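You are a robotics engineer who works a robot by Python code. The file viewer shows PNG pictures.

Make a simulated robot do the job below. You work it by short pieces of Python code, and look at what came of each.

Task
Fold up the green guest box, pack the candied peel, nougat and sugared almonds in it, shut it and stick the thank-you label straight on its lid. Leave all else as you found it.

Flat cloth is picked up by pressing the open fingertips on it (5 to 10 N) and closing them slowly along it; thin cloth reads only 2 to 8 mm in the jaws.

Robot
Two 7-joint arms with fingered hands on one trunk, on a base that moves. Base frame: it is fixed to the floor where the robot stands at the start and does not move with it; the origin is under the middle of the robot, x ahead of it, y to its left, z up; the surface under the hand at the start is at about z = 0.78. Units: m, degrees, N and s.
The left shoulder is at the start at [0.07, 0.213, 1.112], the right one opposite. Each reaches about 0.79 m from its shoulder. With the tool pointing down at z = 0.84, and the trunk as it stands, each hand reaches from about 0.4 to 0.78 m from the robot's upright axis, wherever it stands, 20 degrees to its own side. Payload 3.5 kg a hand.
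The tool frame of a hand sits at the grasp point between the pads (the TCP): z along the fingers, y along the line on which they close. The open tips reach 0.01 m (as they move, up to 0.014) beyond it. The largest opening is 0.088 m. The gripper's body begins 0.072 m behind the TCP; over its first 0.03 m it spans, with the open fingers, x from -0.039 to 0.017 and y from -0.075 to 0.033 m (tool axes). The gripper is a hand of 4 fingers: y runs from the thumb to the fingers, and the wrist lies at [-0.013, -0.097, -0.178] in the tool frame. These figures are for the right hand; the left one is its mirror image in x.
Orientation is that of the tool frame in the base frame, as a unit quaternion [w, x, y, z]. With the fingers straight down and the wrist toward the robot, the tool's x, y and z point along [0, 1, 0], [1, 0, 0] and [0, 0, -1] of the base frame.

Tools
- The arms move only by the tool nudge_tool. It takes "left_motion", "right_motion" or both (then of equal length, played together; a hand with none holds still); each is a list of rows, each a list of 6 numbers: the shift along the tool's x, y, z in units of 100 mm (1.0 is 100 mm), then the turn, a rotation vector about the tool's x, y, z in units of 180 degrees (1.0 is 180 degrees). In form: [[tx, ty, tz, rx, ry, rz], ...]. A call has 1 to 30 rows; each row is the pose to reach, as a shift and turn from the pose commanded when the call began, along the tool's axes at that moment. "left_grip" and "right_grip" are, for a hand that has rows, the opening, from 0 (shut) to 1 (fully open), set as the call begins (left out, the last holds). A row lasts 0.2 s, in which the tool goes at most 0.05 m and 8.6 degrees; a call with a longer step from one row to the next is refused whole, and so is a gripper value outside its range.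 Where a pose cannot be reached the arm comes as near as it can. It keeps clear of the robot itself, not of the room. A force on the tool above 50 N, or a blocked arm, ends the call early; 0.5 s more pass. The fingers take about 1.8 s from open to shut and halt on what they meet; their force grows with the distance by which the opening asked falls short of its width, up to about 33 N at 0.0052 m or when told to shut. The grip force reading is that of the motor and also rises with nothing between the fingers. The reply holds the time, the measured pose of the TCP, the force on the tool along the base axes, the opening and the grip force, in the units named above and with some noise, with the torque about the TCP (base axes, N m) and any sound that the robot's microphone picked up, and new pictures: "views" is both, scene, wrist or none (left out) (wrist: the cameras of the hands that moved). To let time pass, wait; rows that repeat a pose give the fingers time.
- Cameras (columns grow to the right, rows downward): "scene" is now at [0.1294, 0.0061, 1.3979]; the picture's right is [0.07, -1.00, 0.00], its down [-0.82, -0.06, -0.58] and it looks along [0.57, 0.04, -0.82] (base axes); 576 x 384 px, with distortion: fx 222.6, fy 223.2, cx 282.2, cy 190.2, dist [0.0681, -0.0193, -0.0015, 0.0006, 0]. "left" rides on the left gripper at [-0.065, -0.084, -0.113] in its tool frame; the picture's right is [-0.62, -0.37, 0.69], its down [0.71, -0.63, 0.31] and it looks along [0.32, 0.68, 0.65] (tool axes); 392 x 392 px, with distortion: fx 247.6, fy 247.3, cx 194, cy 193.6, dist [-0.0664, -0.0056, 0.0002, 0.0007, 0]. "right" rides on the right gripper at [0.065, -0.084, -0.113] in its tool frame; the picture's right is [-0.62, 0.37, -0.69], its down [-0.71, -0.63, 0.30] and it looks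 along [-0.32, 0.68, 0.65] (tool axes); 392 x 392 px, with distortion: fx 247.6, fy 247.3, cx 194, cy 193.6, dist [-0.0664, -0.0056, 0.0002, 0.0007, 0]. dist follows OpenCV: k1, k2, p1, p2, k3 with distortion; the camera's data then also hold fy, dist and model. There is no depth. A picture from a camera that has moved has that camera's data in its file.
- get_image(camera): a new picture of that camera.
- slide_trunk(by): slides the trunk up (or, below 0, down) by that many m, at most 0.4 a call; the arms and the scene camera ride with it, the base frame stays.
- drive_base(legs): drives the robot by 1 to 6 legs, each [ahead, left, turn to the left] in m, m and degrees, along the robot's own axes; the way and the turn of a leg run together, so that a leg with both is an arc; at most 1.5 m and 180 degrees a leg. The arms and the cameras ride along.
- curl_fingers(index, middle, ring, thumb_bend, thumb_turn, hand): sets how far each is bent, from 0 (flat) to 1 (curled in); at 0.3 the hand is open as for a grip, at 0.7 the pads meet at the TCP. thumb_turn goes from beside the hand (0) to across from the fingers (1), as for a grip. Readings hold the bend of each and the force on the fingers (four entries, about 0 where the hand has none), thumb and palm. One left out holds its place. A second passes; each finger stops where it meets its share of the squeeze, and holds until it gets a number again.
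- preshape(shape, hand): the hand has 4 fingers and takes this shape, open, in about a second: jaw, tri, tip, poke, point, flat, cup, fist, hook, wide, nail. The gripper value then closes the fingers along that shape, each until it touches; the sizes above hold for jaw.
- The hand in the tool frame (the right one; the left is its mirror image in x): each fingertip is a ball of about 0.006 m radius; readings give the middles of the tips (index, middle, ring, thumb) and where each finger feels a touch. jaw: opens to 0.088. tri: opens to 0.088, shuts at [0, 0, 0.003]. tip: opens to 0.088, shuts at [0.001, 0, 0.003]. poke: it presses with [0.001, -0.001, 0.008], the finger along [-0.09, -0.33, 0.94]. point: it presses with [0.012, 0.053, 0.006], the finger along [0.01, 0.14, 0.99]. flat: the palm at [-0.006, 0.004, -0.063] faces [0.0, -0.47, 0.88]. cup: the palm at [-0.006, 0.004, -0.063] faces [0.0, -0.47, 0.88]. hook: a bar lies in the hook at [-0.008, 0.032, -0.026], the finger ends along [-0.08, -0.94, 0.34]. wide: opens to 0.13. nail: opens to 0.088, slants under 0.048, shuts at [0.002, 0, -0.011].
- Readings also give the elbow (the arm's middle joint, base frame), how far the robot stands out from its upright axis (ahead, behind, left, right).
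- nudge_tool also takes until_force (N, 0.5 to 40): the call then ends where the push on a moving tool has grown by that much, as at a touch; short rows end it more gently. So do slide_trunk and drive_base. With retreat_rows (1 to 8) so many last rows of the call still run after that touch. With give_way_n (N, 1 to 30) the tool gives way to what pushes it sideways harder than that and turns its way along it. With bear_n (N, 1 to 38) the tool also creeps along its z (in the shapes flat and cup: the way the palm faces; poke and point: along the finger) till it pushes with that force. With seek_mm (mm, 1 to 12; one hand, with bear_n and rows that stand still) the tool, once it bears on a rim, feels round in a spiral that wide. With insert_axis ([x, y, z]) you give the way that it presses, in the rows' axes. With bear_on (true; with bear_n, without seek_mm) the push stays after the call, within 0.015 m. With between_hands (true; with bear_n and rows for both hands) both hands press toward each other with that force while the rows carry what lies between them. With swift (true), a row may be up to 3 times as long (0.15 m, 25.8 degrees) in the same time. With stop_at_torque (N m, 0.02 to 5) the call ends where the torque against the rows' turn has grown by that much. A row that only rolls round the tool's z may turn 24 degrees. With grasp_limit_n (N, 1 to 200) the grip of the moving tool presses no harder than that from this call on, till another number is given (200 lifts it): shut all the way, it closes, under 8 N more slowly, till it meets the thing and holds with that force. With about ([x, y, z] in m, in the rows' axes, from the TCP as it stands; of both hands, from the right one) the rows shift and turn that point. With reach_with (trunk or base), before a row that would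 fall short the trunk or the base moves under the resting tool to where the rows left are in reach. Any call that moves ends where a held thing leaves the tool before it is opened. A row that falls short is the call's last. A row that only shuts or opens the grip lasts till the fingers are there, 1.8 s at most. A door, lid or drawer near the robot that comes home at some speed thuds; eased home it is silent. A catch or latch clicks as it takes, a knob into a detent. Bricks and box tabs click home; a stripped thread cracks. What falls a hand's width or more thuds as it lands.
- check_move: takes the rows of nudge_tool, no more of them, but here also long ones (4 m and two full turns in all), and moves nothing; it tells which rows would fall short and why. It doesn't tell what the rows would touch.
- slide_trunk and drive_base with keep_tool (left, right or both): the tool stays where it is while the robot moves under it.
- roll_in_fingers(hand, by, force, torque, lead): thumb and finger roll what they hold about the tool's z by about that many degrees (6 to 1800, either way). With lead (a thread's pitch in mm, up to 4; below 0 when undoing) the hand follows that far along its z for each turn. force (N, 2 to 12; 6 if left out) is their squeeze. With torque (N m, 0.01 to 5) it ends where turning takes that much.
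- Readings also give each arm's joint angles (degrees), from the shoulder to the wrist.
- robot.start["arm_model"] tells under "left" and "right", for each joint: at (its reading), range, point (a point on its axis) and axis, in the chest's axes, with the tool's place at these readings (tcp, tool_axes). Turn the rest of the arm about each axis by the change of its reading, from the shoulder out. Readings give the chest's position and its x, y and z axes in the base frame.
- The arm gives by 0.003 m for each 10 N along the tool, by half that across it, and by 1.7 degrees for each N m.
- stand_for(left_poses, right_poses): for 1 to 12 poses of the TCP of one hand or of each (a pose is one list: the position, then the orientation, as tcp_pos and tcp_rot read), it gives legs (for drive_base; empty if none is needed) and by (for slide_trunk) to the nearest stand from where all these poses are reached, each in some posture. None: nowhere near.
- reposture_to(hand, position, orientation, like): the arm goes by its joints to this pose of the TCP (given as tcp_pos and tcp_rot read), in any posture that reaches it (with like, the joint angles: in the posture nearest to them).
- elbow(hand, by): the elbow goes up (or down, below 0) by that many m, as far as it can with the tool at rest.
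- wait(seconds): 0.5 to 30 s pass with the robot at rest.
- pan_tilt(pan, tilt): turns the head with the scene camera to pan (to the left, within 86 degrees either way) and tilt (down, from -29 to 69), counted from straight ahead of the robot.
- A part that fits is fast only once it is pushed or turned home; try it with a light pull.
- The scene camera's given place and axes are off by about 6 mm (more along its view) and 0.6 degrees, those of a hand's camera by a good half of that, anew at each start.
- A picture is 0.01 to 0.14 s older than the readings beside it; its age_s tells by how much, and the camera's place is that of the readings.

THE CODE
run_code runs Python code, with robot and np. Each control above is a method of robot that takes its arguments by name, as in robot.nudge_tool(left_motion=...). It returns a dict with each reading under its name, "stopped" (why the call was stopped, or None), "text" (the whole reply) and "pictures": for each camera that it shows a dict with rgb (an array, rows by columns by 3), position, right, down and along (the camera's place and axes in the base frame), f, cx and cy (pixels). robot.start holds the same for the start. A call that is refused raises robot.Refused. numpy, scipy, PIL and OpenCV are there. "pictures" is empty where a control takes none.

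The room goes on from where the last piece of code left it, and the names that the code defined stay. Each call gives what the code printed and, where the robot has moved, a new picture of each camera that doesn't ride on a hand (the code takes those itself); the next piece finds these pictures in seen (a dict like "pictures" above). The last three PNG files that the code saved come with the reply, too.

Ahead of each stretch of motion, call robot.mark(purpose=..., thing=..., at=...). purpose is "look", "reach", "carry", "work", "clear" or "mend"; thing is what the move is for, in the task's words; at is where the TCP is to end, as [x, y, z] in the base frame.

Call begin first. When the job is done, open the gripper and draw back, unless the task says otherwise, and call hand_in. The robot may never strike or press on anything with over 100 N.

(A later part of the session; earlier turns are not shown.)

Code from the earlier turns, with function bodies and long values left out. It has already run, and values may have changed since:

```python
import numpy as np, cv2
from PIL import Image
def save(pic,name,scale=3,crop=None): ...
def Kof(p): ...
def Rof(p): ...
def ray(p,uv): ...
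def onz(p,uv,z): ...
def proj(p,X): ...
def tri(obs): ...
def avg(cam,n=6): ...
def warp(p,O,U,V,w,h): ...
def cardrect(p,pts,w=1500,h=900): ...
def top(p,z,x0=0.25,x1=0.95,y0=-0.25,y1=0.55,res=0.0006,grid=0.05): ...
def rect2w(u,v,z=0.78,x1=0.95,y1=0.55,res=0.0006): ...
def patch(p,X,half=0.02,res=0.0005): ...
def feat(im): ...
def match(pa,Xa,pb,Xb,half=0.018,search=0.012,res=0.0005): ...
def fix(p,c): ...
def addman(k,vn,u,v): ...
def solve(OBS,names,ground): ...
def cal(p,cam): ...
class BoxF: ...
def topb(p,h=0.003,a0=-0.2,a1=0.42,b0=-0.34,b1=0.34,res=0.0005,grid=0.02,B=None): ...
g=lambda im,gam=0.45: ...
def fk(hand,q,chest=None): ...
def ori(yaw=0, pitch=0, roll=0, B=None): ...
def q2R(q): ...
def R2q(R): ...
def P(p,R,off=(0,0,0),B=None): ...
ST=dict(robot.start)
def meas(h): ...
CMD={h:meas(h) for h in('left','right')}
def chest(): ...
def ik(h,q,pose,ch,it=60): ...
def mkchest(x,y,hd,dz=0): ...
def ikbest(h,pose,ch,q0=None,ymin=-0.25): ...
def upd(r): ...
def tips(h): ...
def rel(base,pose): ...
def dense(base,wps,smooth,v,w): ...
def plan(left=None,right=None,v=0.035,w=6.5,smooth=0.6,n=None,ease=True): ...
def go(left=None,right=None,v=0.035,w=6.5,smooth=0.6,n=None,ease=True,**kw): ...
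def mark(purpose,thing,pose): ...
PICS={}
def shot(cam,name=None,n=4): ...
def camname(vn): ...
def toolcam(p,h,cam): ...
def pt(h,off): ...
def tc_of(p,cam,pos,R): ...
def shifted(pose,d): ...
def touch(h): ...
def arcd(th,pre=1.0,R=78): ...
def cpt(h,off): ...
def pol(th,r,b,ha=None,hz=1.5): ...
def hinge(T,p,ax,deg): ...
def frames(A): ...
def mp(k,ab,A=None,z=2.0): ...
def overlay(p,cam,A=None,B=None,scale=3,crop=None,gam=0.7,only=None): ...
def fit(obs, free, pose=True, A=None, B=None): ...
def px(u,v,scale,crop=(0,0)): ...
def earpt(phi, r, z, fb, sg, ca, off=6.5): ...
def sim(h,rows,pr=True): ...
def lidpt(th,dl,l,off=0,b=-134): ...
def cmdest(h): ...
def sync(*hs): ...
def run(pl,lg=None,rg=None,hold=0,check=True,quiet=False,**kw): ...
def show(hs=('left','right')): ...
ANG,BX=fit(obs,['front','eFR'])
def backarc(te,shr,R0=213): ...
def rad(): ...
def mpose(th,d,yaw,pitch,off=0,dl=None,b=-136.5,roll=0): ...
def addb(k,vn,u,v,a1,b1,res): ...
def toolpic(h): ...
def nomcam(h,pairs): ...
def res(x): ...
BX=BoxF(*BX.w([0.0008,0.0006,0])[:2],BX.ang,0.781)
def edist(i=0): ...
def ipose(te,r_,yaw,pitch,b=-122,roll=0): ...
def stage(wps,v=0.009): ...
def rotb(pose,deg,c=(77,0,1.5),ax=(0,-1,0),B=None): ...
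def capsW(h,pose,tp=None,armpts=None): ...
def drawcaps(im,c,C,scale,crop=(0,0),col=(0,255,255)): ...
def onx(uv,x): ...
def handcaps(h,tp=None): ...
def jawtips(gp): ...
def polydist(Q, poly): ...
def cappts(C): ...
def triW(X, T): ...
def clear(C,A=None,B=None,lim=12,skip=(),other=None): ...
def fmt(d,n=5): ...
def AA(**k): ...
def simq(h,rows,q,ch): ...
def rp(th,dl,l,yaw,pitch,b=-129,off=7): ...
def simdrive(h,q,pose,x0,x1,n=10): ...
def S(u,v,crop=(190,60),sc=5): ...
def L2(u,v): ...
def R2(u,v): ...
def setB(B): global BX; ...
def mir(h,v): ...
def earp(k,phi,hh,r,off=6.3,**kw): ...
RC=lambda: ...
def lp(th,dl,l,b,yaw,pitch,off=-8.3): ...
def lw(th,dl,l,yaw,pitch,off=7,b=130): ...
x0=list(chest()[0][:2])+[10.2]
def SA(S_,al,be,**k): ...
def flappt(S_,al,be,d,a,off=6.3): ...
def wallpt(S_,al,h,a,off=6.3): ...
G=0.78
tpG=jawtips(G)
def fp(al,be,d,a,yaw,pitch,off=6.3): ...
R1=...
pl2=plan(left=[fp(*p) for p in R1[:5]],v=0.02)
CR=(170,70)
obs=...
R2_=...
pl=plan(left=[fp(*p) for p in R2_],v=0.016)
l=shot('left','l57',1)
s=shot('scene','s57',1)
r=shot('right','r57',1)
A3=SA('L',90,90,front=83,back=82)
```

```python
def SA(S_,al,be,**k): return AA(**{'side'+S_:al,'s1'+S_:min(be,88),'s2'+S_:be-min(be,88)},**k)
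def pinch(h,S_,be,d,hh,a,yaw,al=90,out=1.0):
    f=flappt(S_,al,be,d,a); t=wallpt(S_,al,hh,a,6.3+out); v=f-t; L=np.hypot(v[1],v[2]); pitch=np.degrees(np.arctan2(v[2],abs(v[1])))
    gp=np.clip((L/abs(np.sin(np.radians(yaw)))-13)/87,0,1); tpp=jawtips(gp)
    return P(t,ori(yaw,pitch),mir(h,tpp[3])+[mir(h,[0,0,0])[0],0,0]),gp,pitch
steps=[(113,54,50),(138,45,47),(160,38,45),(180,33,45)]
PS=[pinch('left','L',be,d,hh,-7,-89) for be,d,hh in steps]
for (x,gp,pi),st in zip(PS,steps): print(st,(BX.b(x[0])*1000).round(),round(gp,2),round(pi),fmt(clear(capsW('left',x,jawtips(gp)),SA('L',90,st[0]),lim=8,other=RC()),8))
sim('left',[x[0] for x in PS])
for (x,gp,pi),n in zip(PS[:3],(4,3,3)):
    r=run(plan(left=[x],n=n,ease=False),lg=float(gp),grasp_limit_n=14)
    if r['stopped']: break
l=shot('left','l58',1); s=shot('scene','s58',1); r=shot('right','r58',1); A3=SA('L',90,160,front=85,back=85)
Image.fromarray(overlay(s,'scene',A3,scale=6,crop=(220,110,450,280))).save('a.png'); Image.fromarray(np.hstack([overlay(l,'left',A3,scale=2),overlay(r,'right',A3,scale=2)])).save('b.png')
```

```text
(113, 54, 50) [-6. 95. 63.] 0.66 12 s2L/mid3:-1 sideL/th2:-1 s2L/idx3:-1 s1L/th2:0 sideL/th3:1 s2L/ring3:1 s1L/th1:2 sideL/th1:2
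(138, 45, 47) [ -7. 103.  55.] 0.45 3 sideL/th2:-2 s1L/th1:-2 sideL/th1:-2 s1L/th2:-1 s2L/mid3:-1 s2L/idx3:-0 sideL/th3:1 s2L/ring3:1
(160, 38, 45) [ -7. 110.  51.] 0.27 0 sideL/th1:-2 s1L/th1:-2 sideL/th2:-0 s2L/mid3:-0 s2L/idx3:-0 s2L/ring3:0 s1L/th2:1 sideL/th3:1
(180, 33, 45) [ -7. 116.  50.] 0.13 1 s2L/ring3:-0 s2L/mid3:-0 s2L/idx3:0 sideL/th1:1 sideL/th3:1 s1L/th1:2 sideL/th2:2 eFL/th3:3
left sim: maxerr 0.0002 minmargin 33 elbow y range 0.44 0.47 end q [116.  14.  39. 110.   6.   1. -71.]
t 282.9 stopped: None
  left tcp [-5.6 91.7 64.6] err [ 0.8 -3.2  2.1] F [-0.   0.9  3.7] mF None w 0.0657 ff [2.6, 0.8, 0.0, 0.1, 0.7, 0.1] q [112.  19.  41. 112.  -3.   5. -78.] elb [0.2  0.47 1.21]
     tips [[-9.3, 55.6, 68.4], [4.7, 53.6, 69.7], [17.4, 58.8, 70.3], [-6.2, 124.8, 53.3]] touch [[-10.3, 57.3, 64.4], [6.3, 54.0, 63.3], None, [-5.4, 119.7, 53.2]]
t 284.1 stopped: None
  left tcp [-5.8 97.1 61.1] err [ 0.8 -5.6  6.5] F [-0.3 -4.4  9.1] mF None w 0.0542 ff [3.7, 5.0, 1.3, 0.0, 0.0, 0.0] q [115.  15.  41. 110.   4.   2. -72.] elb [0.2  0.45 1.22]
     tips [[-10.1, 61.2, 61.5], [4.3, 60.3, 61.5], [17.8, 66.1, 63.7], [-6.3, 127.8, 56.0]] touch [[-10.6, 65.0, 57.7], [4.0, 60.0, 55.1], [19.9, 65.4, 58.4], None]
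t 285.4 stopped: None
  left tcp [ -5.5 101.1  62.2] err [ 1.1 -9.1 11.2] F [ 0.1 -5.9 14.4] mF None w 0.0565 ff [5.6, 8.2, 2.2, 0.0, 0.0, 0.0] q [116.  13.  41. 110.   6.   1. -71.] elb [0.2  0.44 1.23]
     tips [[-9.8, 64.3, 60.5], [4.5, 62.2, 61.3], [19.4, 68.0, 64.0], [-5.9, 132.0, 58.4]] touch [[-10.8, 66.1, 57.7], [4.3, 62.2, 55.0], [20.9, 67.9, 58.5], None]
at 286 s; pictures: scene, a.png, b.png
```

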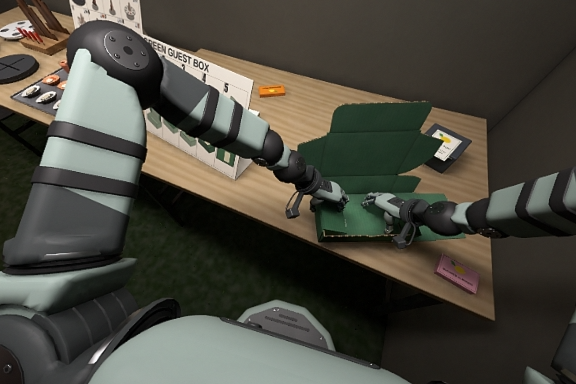

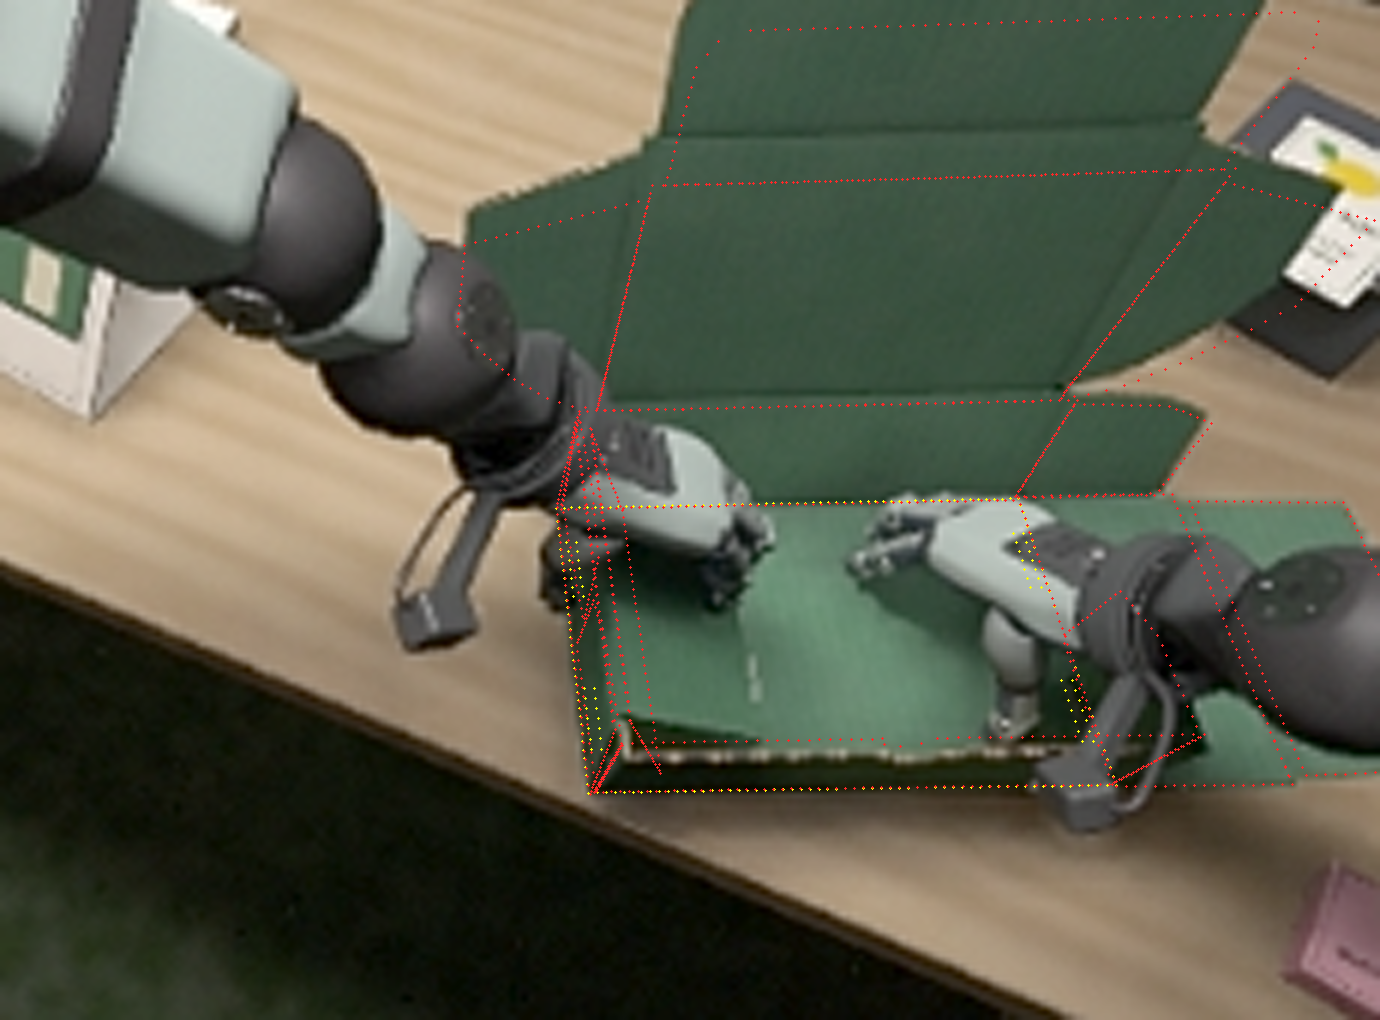

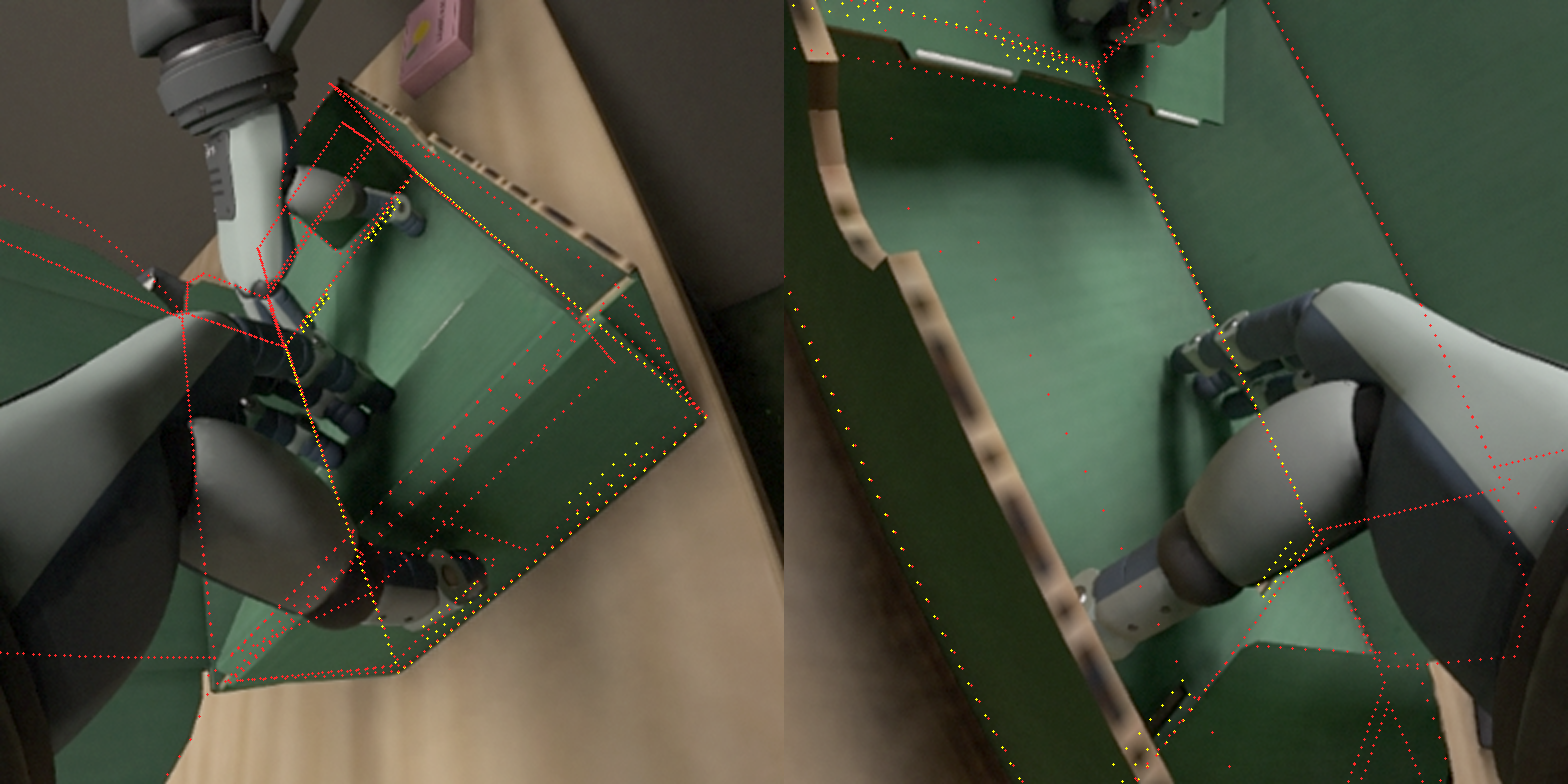

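```python
l=shot('left','l59',6); r=shot('right','r59',6); s=shot('scene','s59',6)
def zoom(p,crop,sc,gam=0.55): return cv2.resize(g(p['rgb'],gam)[crop[1]:crop[3],crop[0]:crop[2]],None,fx=sc,fy=sc,interpolation=cv2.INTER_CUBIC)
Image.fromarray(np.hstack([zoom(l,(255,110,365,220),7),zoom(l,(80,270,190,380),7)])).save('a.png')
Image.fromarray(zoom(r,(0,0,260,130),6,0.45)).save('b.png')
Image.fromarray(np.hstack([zoom(s,(305,200,360,250),14),zoom(PICS['s57'],(305,200,360,250),14)])).save('c.png')
```

```text
at 291 s; pictures: a.png, b.png, c.png
```

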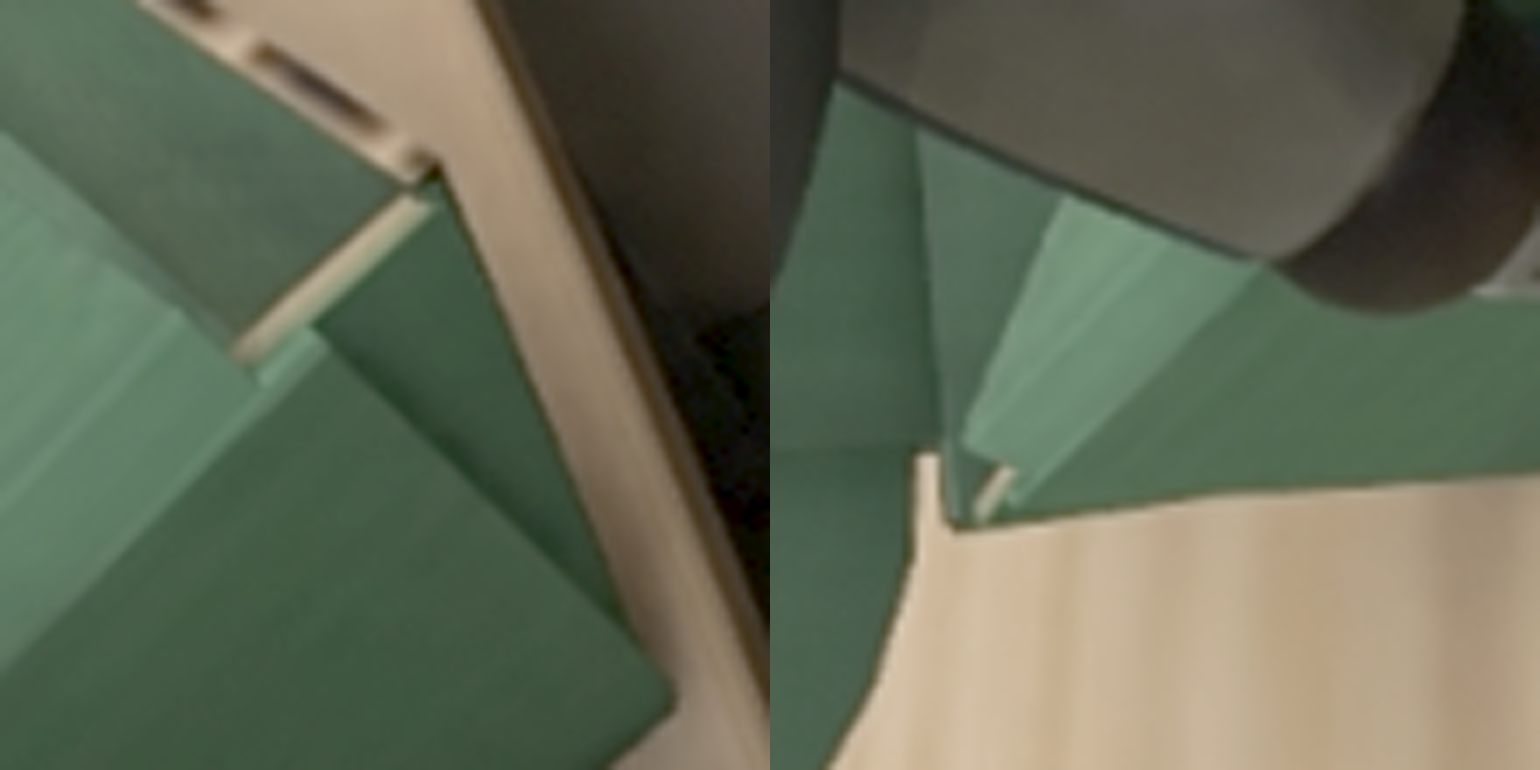

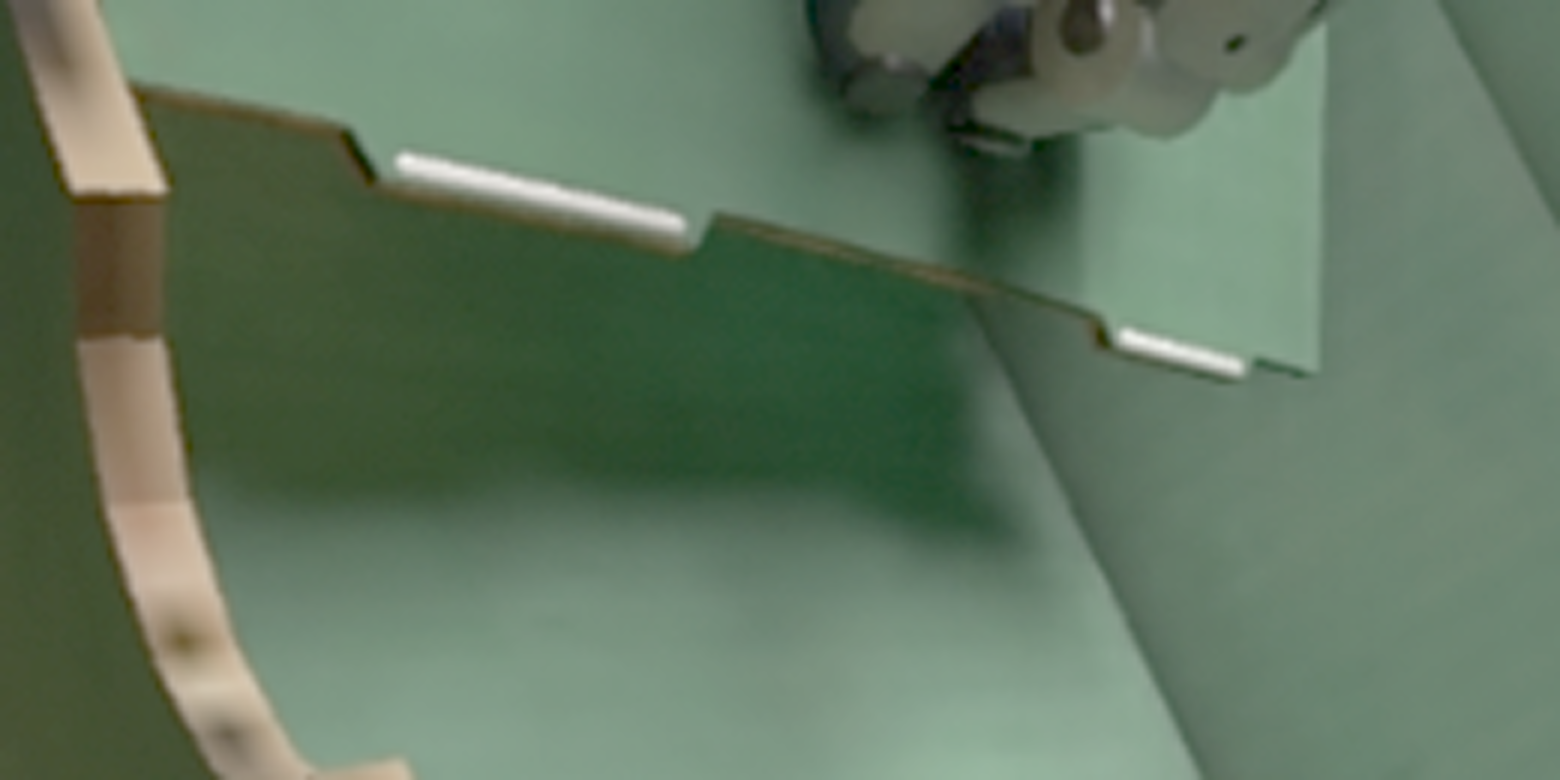

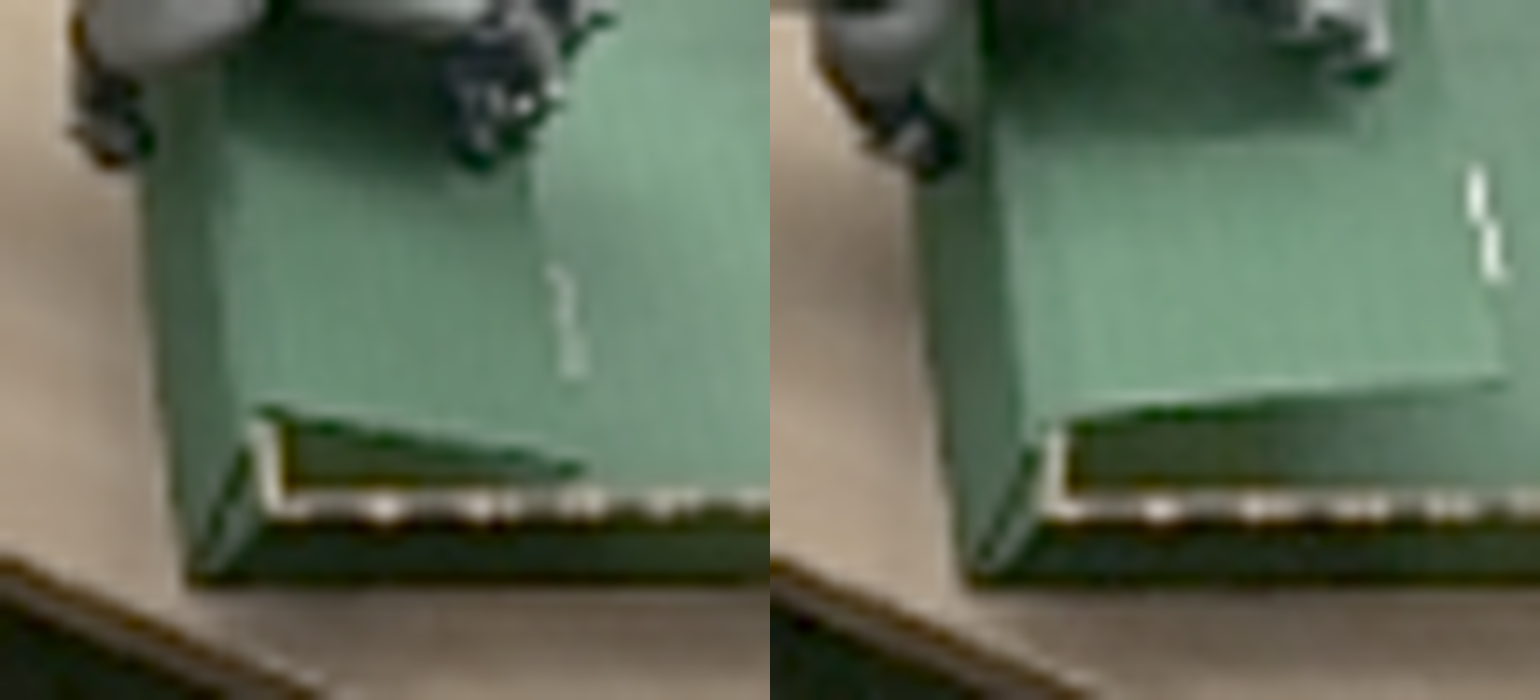

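```python
def ona(c,uv,a,ax=0):
    o=BX.b(np.array(c['position']))*1000; d=np.array(ray(c,uv)).ravel()@BX.R; t=(a-o[ax])/d[ax]; return (o+t*d).round(1)
cl=cal(PICS['l59'],'left'); cr=cal(PICS['r59'],'right')
Z=lambda u,v,x0,y0,sc:(x0+(u+.5)/sc-.5,y0+(v+.5)/sc-.5)
for nm,uv,a in(('wall top front',Z(325,343,255,110,7),-77.5),('wall top front in',Z(312,325,255,110,7),-77.5),('strip start',Z(262,385,255,110,7),-73.5),('strip end',Z(182,310,255,110,7),-73.5),('wall foot front',Z(678,700,255,110,7),-77.5),('flap edge',Z(0,130,255,110,7),-72),
                ('wall top back',Z(1012-770,503,80,270,7),77.5),('strip end back',Z(965-770,445,80,270,7),73.5),('flap edge back',Z(1065-770,200,80,270,7),72.5)):
    print(nm,ona(cl,uv,a))
print('ear top root',ona(cl,Z(425,200,255,110,7),117,1),ona(cl,Z(245,352,255,110,7),117,1))
print('flap tip back',ona(cr,Z(1315,372,0,0,6),70.5),'tab',ona(cr,Z(1103,345,0,0,6),25),ona(cr,Z(695,250,0,0,6),-25),ona(cr,Z(378,182,0,0,6),-56))
print('back ear top',ona(cl,Z(980-770,520,80,270,7),117,1),ona(cl,Z(1010-770,468,80,270,7),117,1))
```

```text
wall top front [-77.5 107.6  59.9]
wall top front in [-77.5 112.   68.5]
strip start [-73.5 245.8 251.1]
strip end [-73.5 289.8 295.3]
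wall foot front [-77.5  91.  -73.7]
flap edge [-72.  325.4 297.2]
wall top back [ 77.5 120.8  79.2]
strip end back [ 73.5 117.2  85.5]
flap edge back [72.5 92.5 71.7]
ear top root [-86.9 117.   76. ] [-73.3 117.   78.3]
flap tip back [70.5 53.1 47.4] tab [25.  49.9 45.6] [-25.   52.8  42.5] [-56.   47.7  47. ]
back ear top [ 89.8 117.   75.6] [ 78.8 117.   78.2]
at 291 s; pictures: none, as the robot has not moved
```

```python
def flow(p,q,box):
    a=cv2.cvtColor(p['rgb'],cv2.COLOR_RGB2GRAY)[box[1]:box[3],box[0]:box[2]].astype(np.float32); b=cv2.cvtColor(q['rgb'],cv2.COLOR_RGB2GRAY)[box[1]:box[3],box[0]:box[2]].astype(np.float32)
    W=np.eye(2,3,dtype=np.float32); cv2.findTransformECC(a,b,W,cv2.MOTION_TRANSLATION,(3,100,1e-5),None,1); return W[:,2].round(2)
print('lid top',flow(PICS['s58'],PICS['s59'],(325,90,440,125)),flow(PICS['s57'],PICS['s58'],(325,90,440,125)),flow(PICS['s55'],PICS['s57'],(325,90,440,125)),'stand',flow(PICS['s58'],PICS['s59'],(440,120,480,175)),flow(PICS['s57'],PICS['s58'],(440,120,480,175)))
print('right cam: front wall',flow(PICS['r58'],PICS['r59'],(0,20,80,160)),flow(PICS['r57'],PICS['r58'],(0,60,80,160)),'flap',flow(PICS['r58'],PICS['r59'],(50,15,125,50)))
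# ear outline from the earlier picture with the left front ear in full view
c=cal(PICS['l53'],'left')
im=zoom(PICS['l53'],(200,0,360,160),7); Image.fromarray(im).save('a.png')
for nm,uv in(('root top',L2(668,33)),('corner',L2(512,108)),('tip top',L2(448,177)),('tip bottom',L2(497,291))): print(nm,ona(c,uv,118.5,1))
```

```text
lid top [ 0.04 -0.01] [-0.41  0.33] [-0.53  2.11] stand [0.04 0.  ] [-0.52 -0.09]
right cam: front wall [0.47 1.09] [ 0.61 -1.9 ] flap [-0.1   0.62]
root top [-88.4 118.5  75.5]
corner [-43.2 118.5  80.2]
tip top [-16.  118.5  71.8]
tip bottom [ -7.8 118.5  18.9]
at 291 s; pictures: a.png
```

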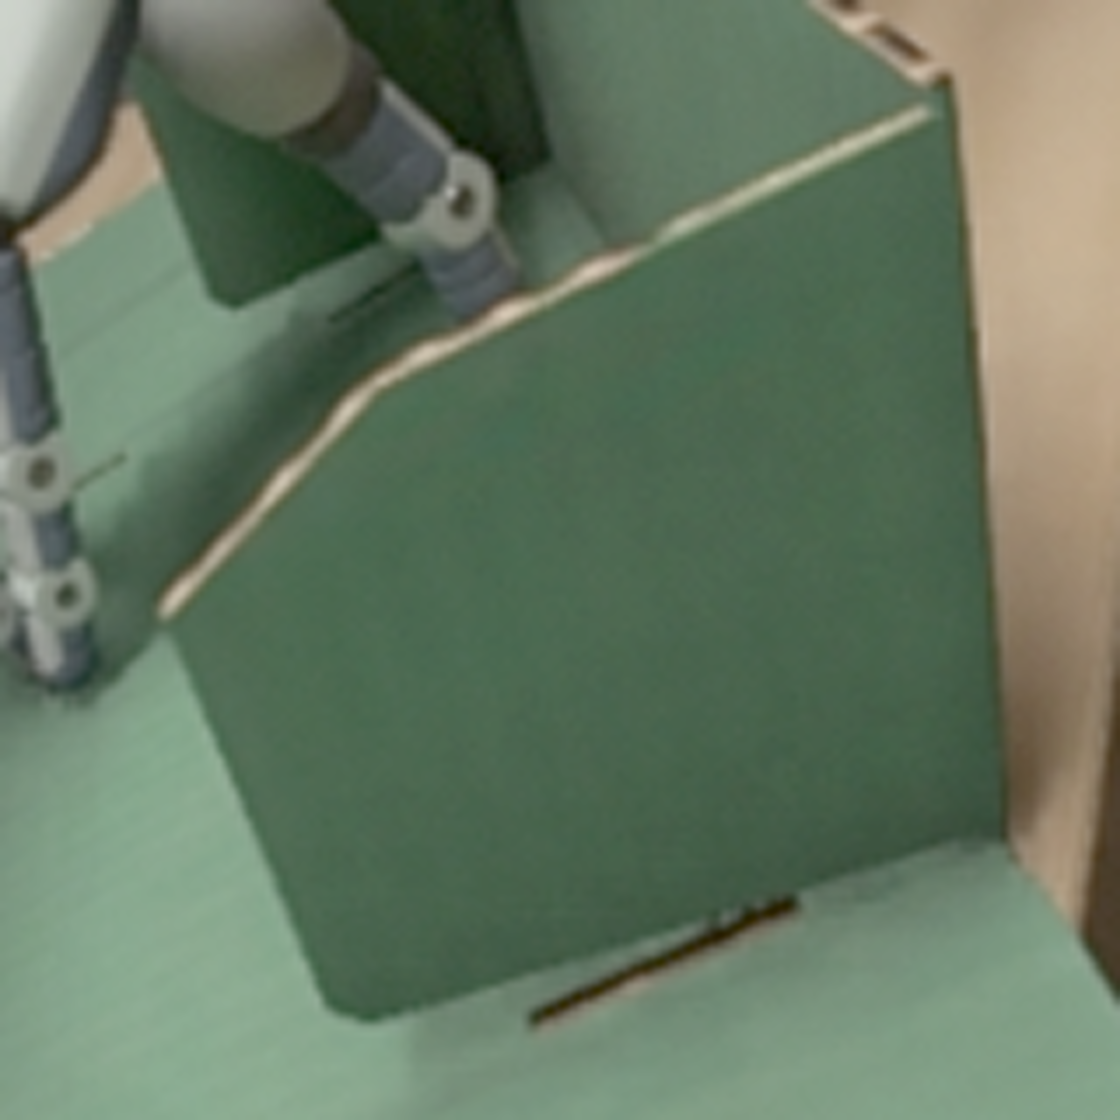

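```python
ANG.update(sideL=90,s1L=55,s2L=65,back=79.5,lid=6,front=81.3)
LC=lambda: capsW('left',meas('left'),None,fk('left',ST['left_joint angles'],chest())[2])
sync('right'); J1=jawtips(1)
def rb(ph,yw,pi,ro,hh,r,db,off=6.3): return P(earp('eBR',ph,hh,r,off=off,back=ANG['back']+db),ori(yw,pi,ro),J1[0])
BR=[(0,42,6,10,46,57,1),(25,43,6,8,46,56,3),(50,45,6,4,47,55,3),(75,47,6,0,48,54,2),(100,50,6,-3,49,53,0),(116,52,6,-5,50,53,0),(129,54,6,-6,50,53,0)]
for p in BR: x=rb(*p); print(p[0],(BX.b(x[0])*1000).round(),fmt(clear(capsW('right',x,J1),AA(eBR=p[0],back=ANG['back']+p[6]),lim=15,skip=('table',),other=LC()),7))
wr=[shifted(CMD['right'],[-3,-3,60]),P([-8,-120,108],ori(32,3)),P([10,-225,92],ori(40,5,6)),P([66,-212,56],ori(42,6,10),J1[0]),P([104,-206,50],ori(42,6,10),J1[0]),rb(*BR[0],off=14)]
pl=plan(right=wr,v=0.036,smooth=0.5); c0=CMD['right']; CMD['right']=wr[-1]; pl2=plan(right=[rb(*p) for p in BR],v=0.014); CMD['right']=c0
o=sim('right',pl['right']+pl2['right'])
print([fmt(clear(capsW('right',x,J1,oo[2]),lim=15,skip=('table','base'),other=LC()),3) for x,oo in zip(pl['right'],o)])
WD=np.array([[5,70,-11],[-10,72,-11],[-25,71,-13],[0,-72,-11.]])
qe=o[-1][0]
for yw in(0,-10,-20):
  x=P([50,-117,88],ori(yw,10),WD[1])
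  for x1,dz in((x0,0),(x0,0.1),([-0.15,0.112,10.2],0)):
    ch=mkchest(*x1,dz); q,e=ik('right',qe,x,ch); print(yw,dz,np.round(x1,2),q.round(),round(e,4),(BX.b(x[0]+x[1]@WD[3]/1000)*1000).round())
  print(fmt(clear(capsW('right',x,WD),AA(eBR=92),lim=15,other=LC()),9))
```

```text
0 [  59. -211.   42.] eBR/idx2:-6 eBR/idx3:-2 eBR/idx1:4 eBR/mid2:6 eBR/mid3:8 eBR/mid1:10
25 [  34. -208.   45.] eBR/idx2:-3 eBR/idx3:-1 eBR/idx1:4 eBR/mid2:11 eBR/mid3:13 eBR/mid1:13
50 [  15. -197.   49.] eBR/idx2:-2 eBR/idx3:-1 eBR/idx1:6 eBR/mid2:13 eBR/mid3:14
75 [   5. -178.   53.] eBR/idx2:-2 eBR/idx3:-0 eBR/idx1:8 eBR/mid2:11 eBR/mid3:11
100 [   6. -157.   57.] eBR/idx2:-0 eBR/idx3:0 eBR/mid3:6 eBR/mid2:7 eBR/idx1:10 eBR/ring3:14 eBR/ring2:14
116 [  10. -143.   57.] eBR/idx3:0 eBR/idx2:1 eBR/mid3:2 eBR/mid2:4 eBR/ring3:6 eBR/ring2:6 eBR/idx1:12
129 [  16. -133.   56.] eBR/mid3:-2 eBR/ring3:-1 eBR/ring2:0 eBR/idx3:0 eBR/mid2:1 eBR/idx2:2 eBR/mid1:11
right sim: maxerr 0.0003 minmargin 27 elbow y range -0.227 -0.125 end q [122.  26. -10.  91. -42. -21. -81.]
['', '', 'eFR/th3:13 eFR/th2:14', 'eFR/th3:10', '', '', '', '', 'wall/fore:22 wall/wrist:25', 'eBR/idx3:14 wall/fore:28', 'eBR/idx2:6 eBR/idx3:7', 'eBR/idx2:1 eBR/idx1:4 eBR/idx3:4']
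0 0 [-0.09  0.12 10.2 ] [134.  25.  -8. 126. -21.  31. -48.] 0.0 [ -92. -107.   63.]
0 0.1 [-0.09  0.12 10.2 ] [112.  31.   1. 115. -27.  37. -58.] 0.0 [ -92. -107.   63.]
0 0 [-0.15  0.11 10.2 ] [130.  23.  -1. 112. -15.  22. -40.] 0.0002 [ -92. -107.   63.]
front/th2:-6 front/th3:-6 eBR/mid3:1 eFR/th2:1 eFR/th3:4 eBR/idx3:9 eBR/mid2:11 eBR/ring3:11 eFR/th1:13
-10 0 [-0.09  0.12 10.2 ] [134.  18.  -2. 129.  -8.  40. -27.] 0.0003 [-88. -83.  63.]
-10 0.1 [-0.09  0.12 10.2 ] [111.  27.   7. 118. -13.  48. -41.] 0.0002 [-88. -83.  63.]
-10 0 [-0.15  0.11 10.2 ] [130.  17.   4. 115.  -2.  30. -23.] 0.0002 [-88. -83.  63.]
front/th3:-6 front/th2:-3 eBR/mid3:1 eBR/idx3:9 eBR/ring3:10 eBR/mid2:10
-20 0 [-0.09  0.12 10.2 ] [133.   8.   6. 130.  13.  43.   4.] 0.0002 [-80. -59.  63.]
-20 0.1 [-0.09  0.12 10.2 ] [109.  24.  19. 118.  15.  54. -14.] 0.0 [-80. -59.  63.]
-20 0 [-0.15  0.11 10.2 ] [129.  11.  10. 115.  14.  33.  -2.] 0.0001 [-80. -59.  63.]
front/th3:-0 eBR/mid3:1 front/th2:5 eBR/idx3:9 eBR/ring3:10 eBR/mid2:10
at 291 s; pictures: none, as the robot has not moved
```

```python
BR=[(0,38,6,10,42,57,1),(25,40,6,8,42,56,3),(50,43,6,4,44,55,3),(75,45,6,0,46,54,2),(100,47,6,-3,48,53,0),(116,48,6,-5,48,53,0),(129,48,6,-6,48,53,0)]
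wr=[shifted(CMD['right'],[-3,-3,62]),P([-8,-120,110],ori(30,3)),P([10,-220,94],ori(36,5,6)),P([66,-209,54],ori(37,6,10),J1[0]),P([106,-204,47],ori(37,6,10),J1[0]),rb(*BR[0],off=19)]
LHOLD=P([-7,102,55.5],ori(-89,3))
pl=plan(left=[LHOLD],right=wr,v=0.036,smooth=0.5); o=sim('right',pl['right'])
print([fmt(clear(capsW('right',x,J1,oo[2]),lim=15,skip=('table','base'),other=LC()),2) for x,oo in zip(pl['right'],o)])
mark('reach','green guest box, right back ear',wr[-1]); r=run(pl,lg=0.48)
s=shot('scene','s60',1); r=shot('right','r60',1)
Image.fromarray(overlay(s,'scene',scale=6,crop=(270,110,520,280))).save('a.png'); Image.fromarray(overlay(r,'right',scale=2)).save('b.png')
```

```text
right sim: maxerr 0.0002 minmargin 27 elbow y range -0.226 -0.125 end q [ 98.  36.  15.  49. -37. -47. -55.]
['', '', '', 'eFR/th3:9', '', '', '', '', 'wall/fore:27 wall/wrist:30', 'eBR/idx3:12 eBR/idx2:13', 'eBR/idx2:8 eBR/idx3:9', 'eBR/idx1:3 eBR/idx2:4']
t 294.6 stopped: stopped in row 10 (right hand): the arm was blocked; the commanded pose is now the measured one
  !! ['the right forearm leant on something, up to 24 N', 'stops so far: 1', 'stopped in row 10 (right hand): the arm was blocked; the commanded pose is now the measured one']
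  left tcp [ -4.1 100.1  62. ] err [0.  0.1 1.2] F [0.1 0.3 4. ] mF None w 0.0463 ff [2.0, 2.8, 0.0, 0.1, 3.0, 0.0] q [116.  14.  41. 110.   4.   2. -71.] elb [0.2  0.45 1.22]
     tips [[-8.1, 70.3, 59.4], [6.2, 69.9, 60.4], [19.9, 72.5, 64.2], [-4.9, 128.5, 59.1]] touch [[-9.1, 73.9, 56.9], [7.7, 69.8, 54.6], None, [-4.1, 123.9, 58.1]]
  right tcp [  17.2 -224.2   74.5] err [0. 0. 0.] F [ 0.2 -0.3 -0.1] mF None w 0.0868 ff [0.0, 0.0, 0.0, 0.0, 0.0, 0.0] q [118.  40.  -4.  72. -40. -39. -61.] elb [ 0.26 -0.22  1.2 ]
     tips [[53.6, -191.7, 78.9], [61.6, -200.8, 75.8], [71.4, -212.6, 77.1], [-23.1, -253.0, 67.6]] touch None
at 295 s; pictures: scene, a.png, b.png
```

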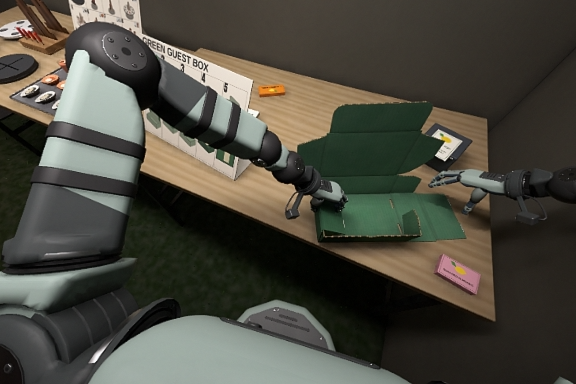

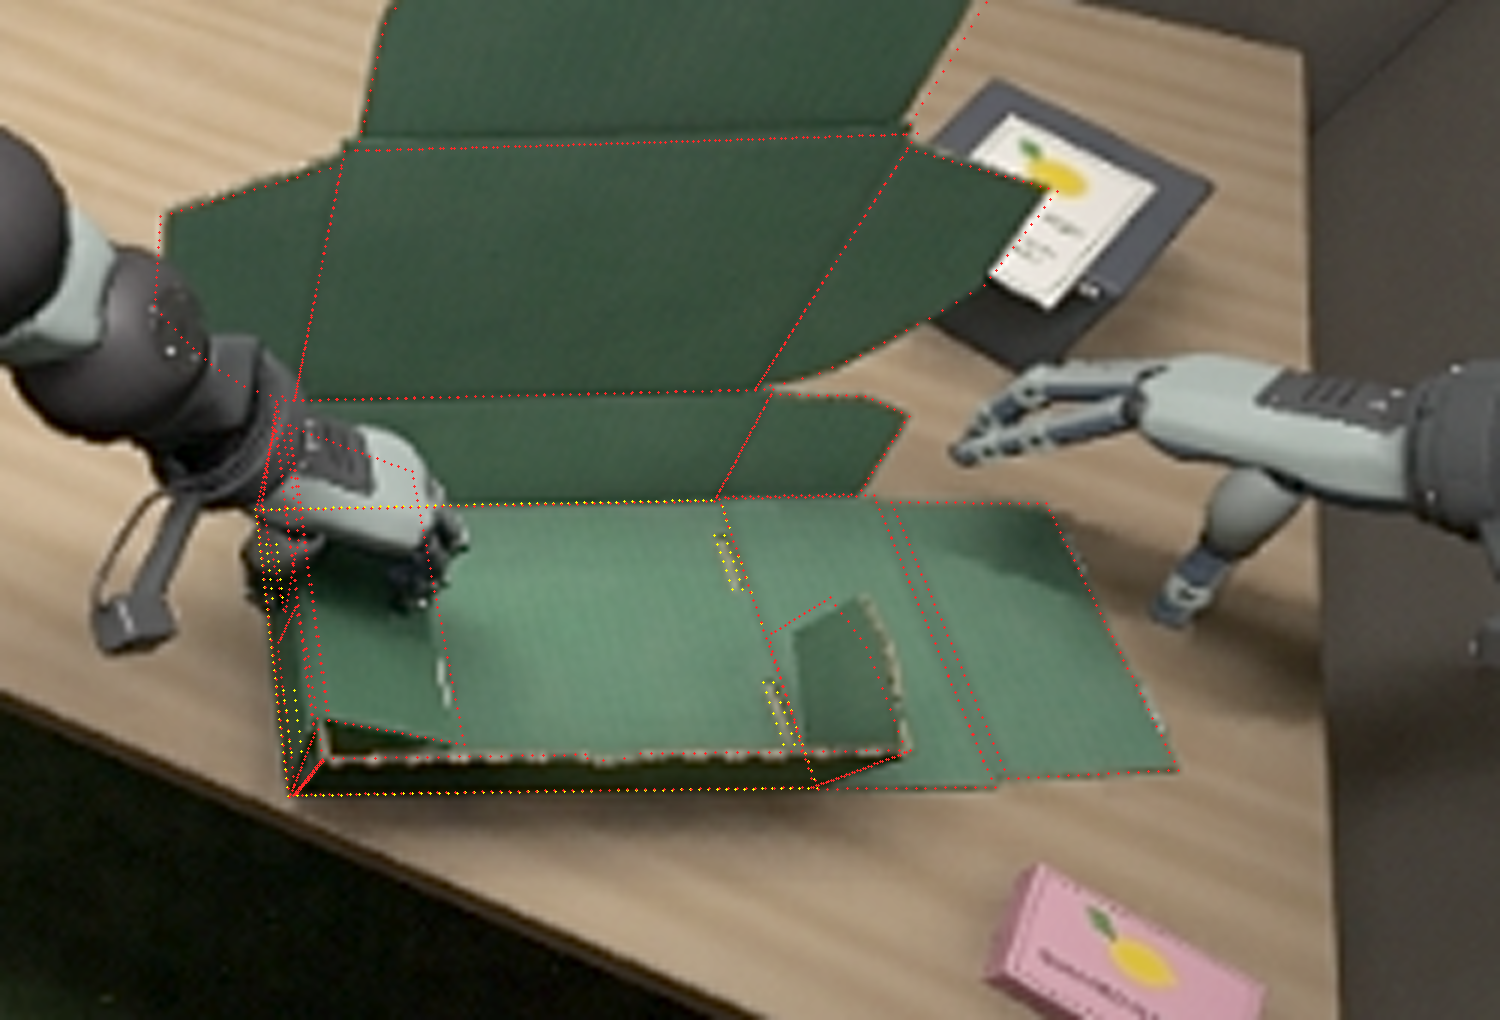

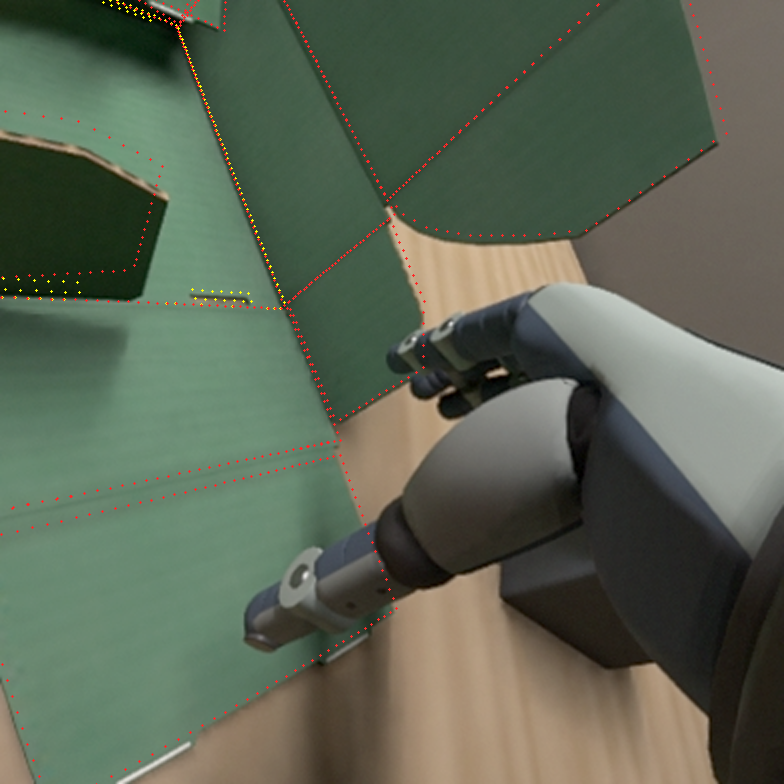

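```python
q=ST['right_joint angles']; pts=fk('right',q,chest())[2]; print(pts.round(3)); print(ST['stands out'],ST['robot x, y, heading'])
for i in (7,8,9): print(i,o[i][2][3:].round(3).tolist())
s=shot('scene','s61',2); c=cal(s,'scene')
im=cv2.resize(g(s['rgb'],0.45),None,fx=3,fy=3,interpolation=cv2.INTER_CUBIC)
for y,col in((-0.29,(255,0,0)),(-0.32,(0,255,0))):
    for X in [[x,y,0] for x in np.arange(-0.2,1.2,0.03)]+[[1.03,y,z] for z in np.arange(0.6,1.6,0.03)]:
        u,v=proj(c,np.array([X]))[0]
        if 0<u<576 and 0<v<384: cv2.circle(im,(int(u*3+1),int(v*3+1)),2,col,-1)
drawcaps(im,c,[x for x in RC() if x[3] in('fore','elbow','wrist')],3)
Image.fromarray(im[:,900:]).save('a.png')
```

```text
[[ 0.006 -0.008  1.115]
 [ 0.018 -0.075  1.115]
 [ 0.087 -0.12   1.148]
 [ 0.26  -0.225  1.197]
 [ 0.422 -0.27   1.05 ]
 [ 0.479 -0.238  1.019]
 [ 0.492 -0.202  0.979]]
[0.603, 0.265, 0.333, 0.536] [-0.0825, 0.1248, 10.2]
7 [[0.256, -0.221, 1.215], [0.418, -0.261, 1.067], [0.475, -0.23, 1.034], [0.488, -0.196, 0.994]]
8 [[0.267, -0.226, 1.167], [0.439, -0.274, 1.033], [0.499, -0.244, 1.006], [0.51, -0.208, 0.966]]
9 [[0.277, -0.218, 1.125], [0.461, -0.268, 1.009], [0.524, -0.239, 0.99], [0.535, -0.203, 0.95]]
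at 295 s; pictures: a.png
```

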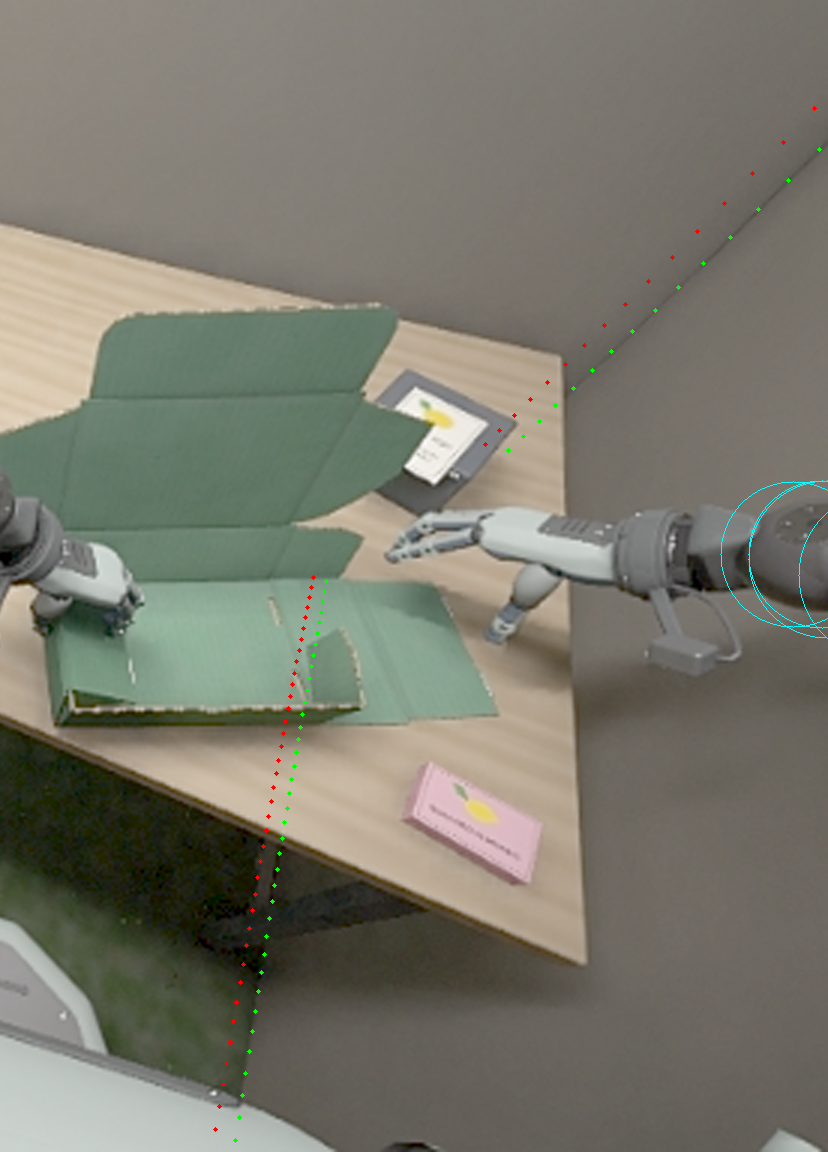

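```python
def capsW(h,pose,tp=None,armpts=None):
    p,R=pose; C=[(p+R@a/1000,p+R@b/1000,r/1000,n) for a,b,r,n in handcaps(h,tp)]
    if armpts is not None:
        C+=[(armpts[5],armpts[4],0.048,'fore1'),(armpts[4],armpts[3],0.052,'fore'),(armpts[3],armpts[3]+1e-4,0.062,'elbow'),(armpts[3],armpts[2],0.058,'upper')]
    return C
ANG['eFR']=83; sync(); qn=ST['right_joint angles']
for yw in(5,15,25):
  for pi in(0,12):
    for ro in(-8,2):
        x=rb(0,yw,pi,ro,44,58,1,off=14); q,e=ik('right',qn,x,chest()); pts=fk('right',q,chest())[2]
        print(yw,pi,ro,round(e,4),pts[3:6,1].round(3),q.round(),fmt(clear(capsW('right',x,J1,pts),lim=22,skip=('table','eBR')),4))
```

```text
5 0 -8 0.0 [-0.132 -0.123 -0.106] [126.  20.  -4.  99. -10.   8. -42.] wingR/palm:9 wingR/idx1:13
5 0 2 0.0001 [-0.161 -0.156 -0.133] [124.  26.  -3.  93. -16.  -2. -42.] wingR/palm:14 wingR/idx1:18
5 12 -8 0.0 [-0.177 -0.16  -0.127] [122.  29.  -3. 102. -21.  20. -56.] sideR/th3:15 s1R/th3:16 s2R/th3:19
5 12 2 0.0 [-0.199 -0.184 -0.149] [120.  34.  -1.  97. -24.  10. -53.] sideR/th3:14 s1R/th3:16 s2R/th3:20
15 0 -8 0.0 [-0.145 -0.15  -0.127] [124.  22.  -6.  94. -18.   1. -53.] wingR/palm:12 wingR/idx1:16
15 0 2 0.0 [-0.168 -0.177 -0.151] [121.  27.  -4.  86. -22. -11. -49.] wingR/palm:16 wingR/idx1:20
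15 12 -8 0.0 [-0.19  -0.188 -0.153] [120.  32.  -4.  95. -28.   9. -64.] s2R/th3:15 s1R/th3:16 sideR/th3:18
15 12 2 0.0 [-0.206 -0.208 -0.172] [118.  36.  -2.  89. -30.  -2. -58.] s1R/th3:14 s2R/th3:14 sideR/th3:15
25 0 -8 0.0001 [-0.155 -0.172 -0.146] [122.  24.  -7.  87. -25.  -8. -61.] wingR/palm:15 wingR/idx1:19
25 0 2 0.0 [-0.173 -0.194 -0.166] [117.  29.  -4.  78. -27. -21. -55.] wingR/palm:18
25 12 -8 0.0 [-0.198 -0.212 -0.175] [117.  34.  -4.  87. -34.  -3. -70.] s2R/th3:15 s1R/th3:22
25 12 2 0.0 [-0.209 -0.227 -0.192] [113.  37.  -0.  79. -35. -15. -62.] s2R/th3:14 s1R/th3:19
at 295 s; pictures: none, as the robot has not moved
```

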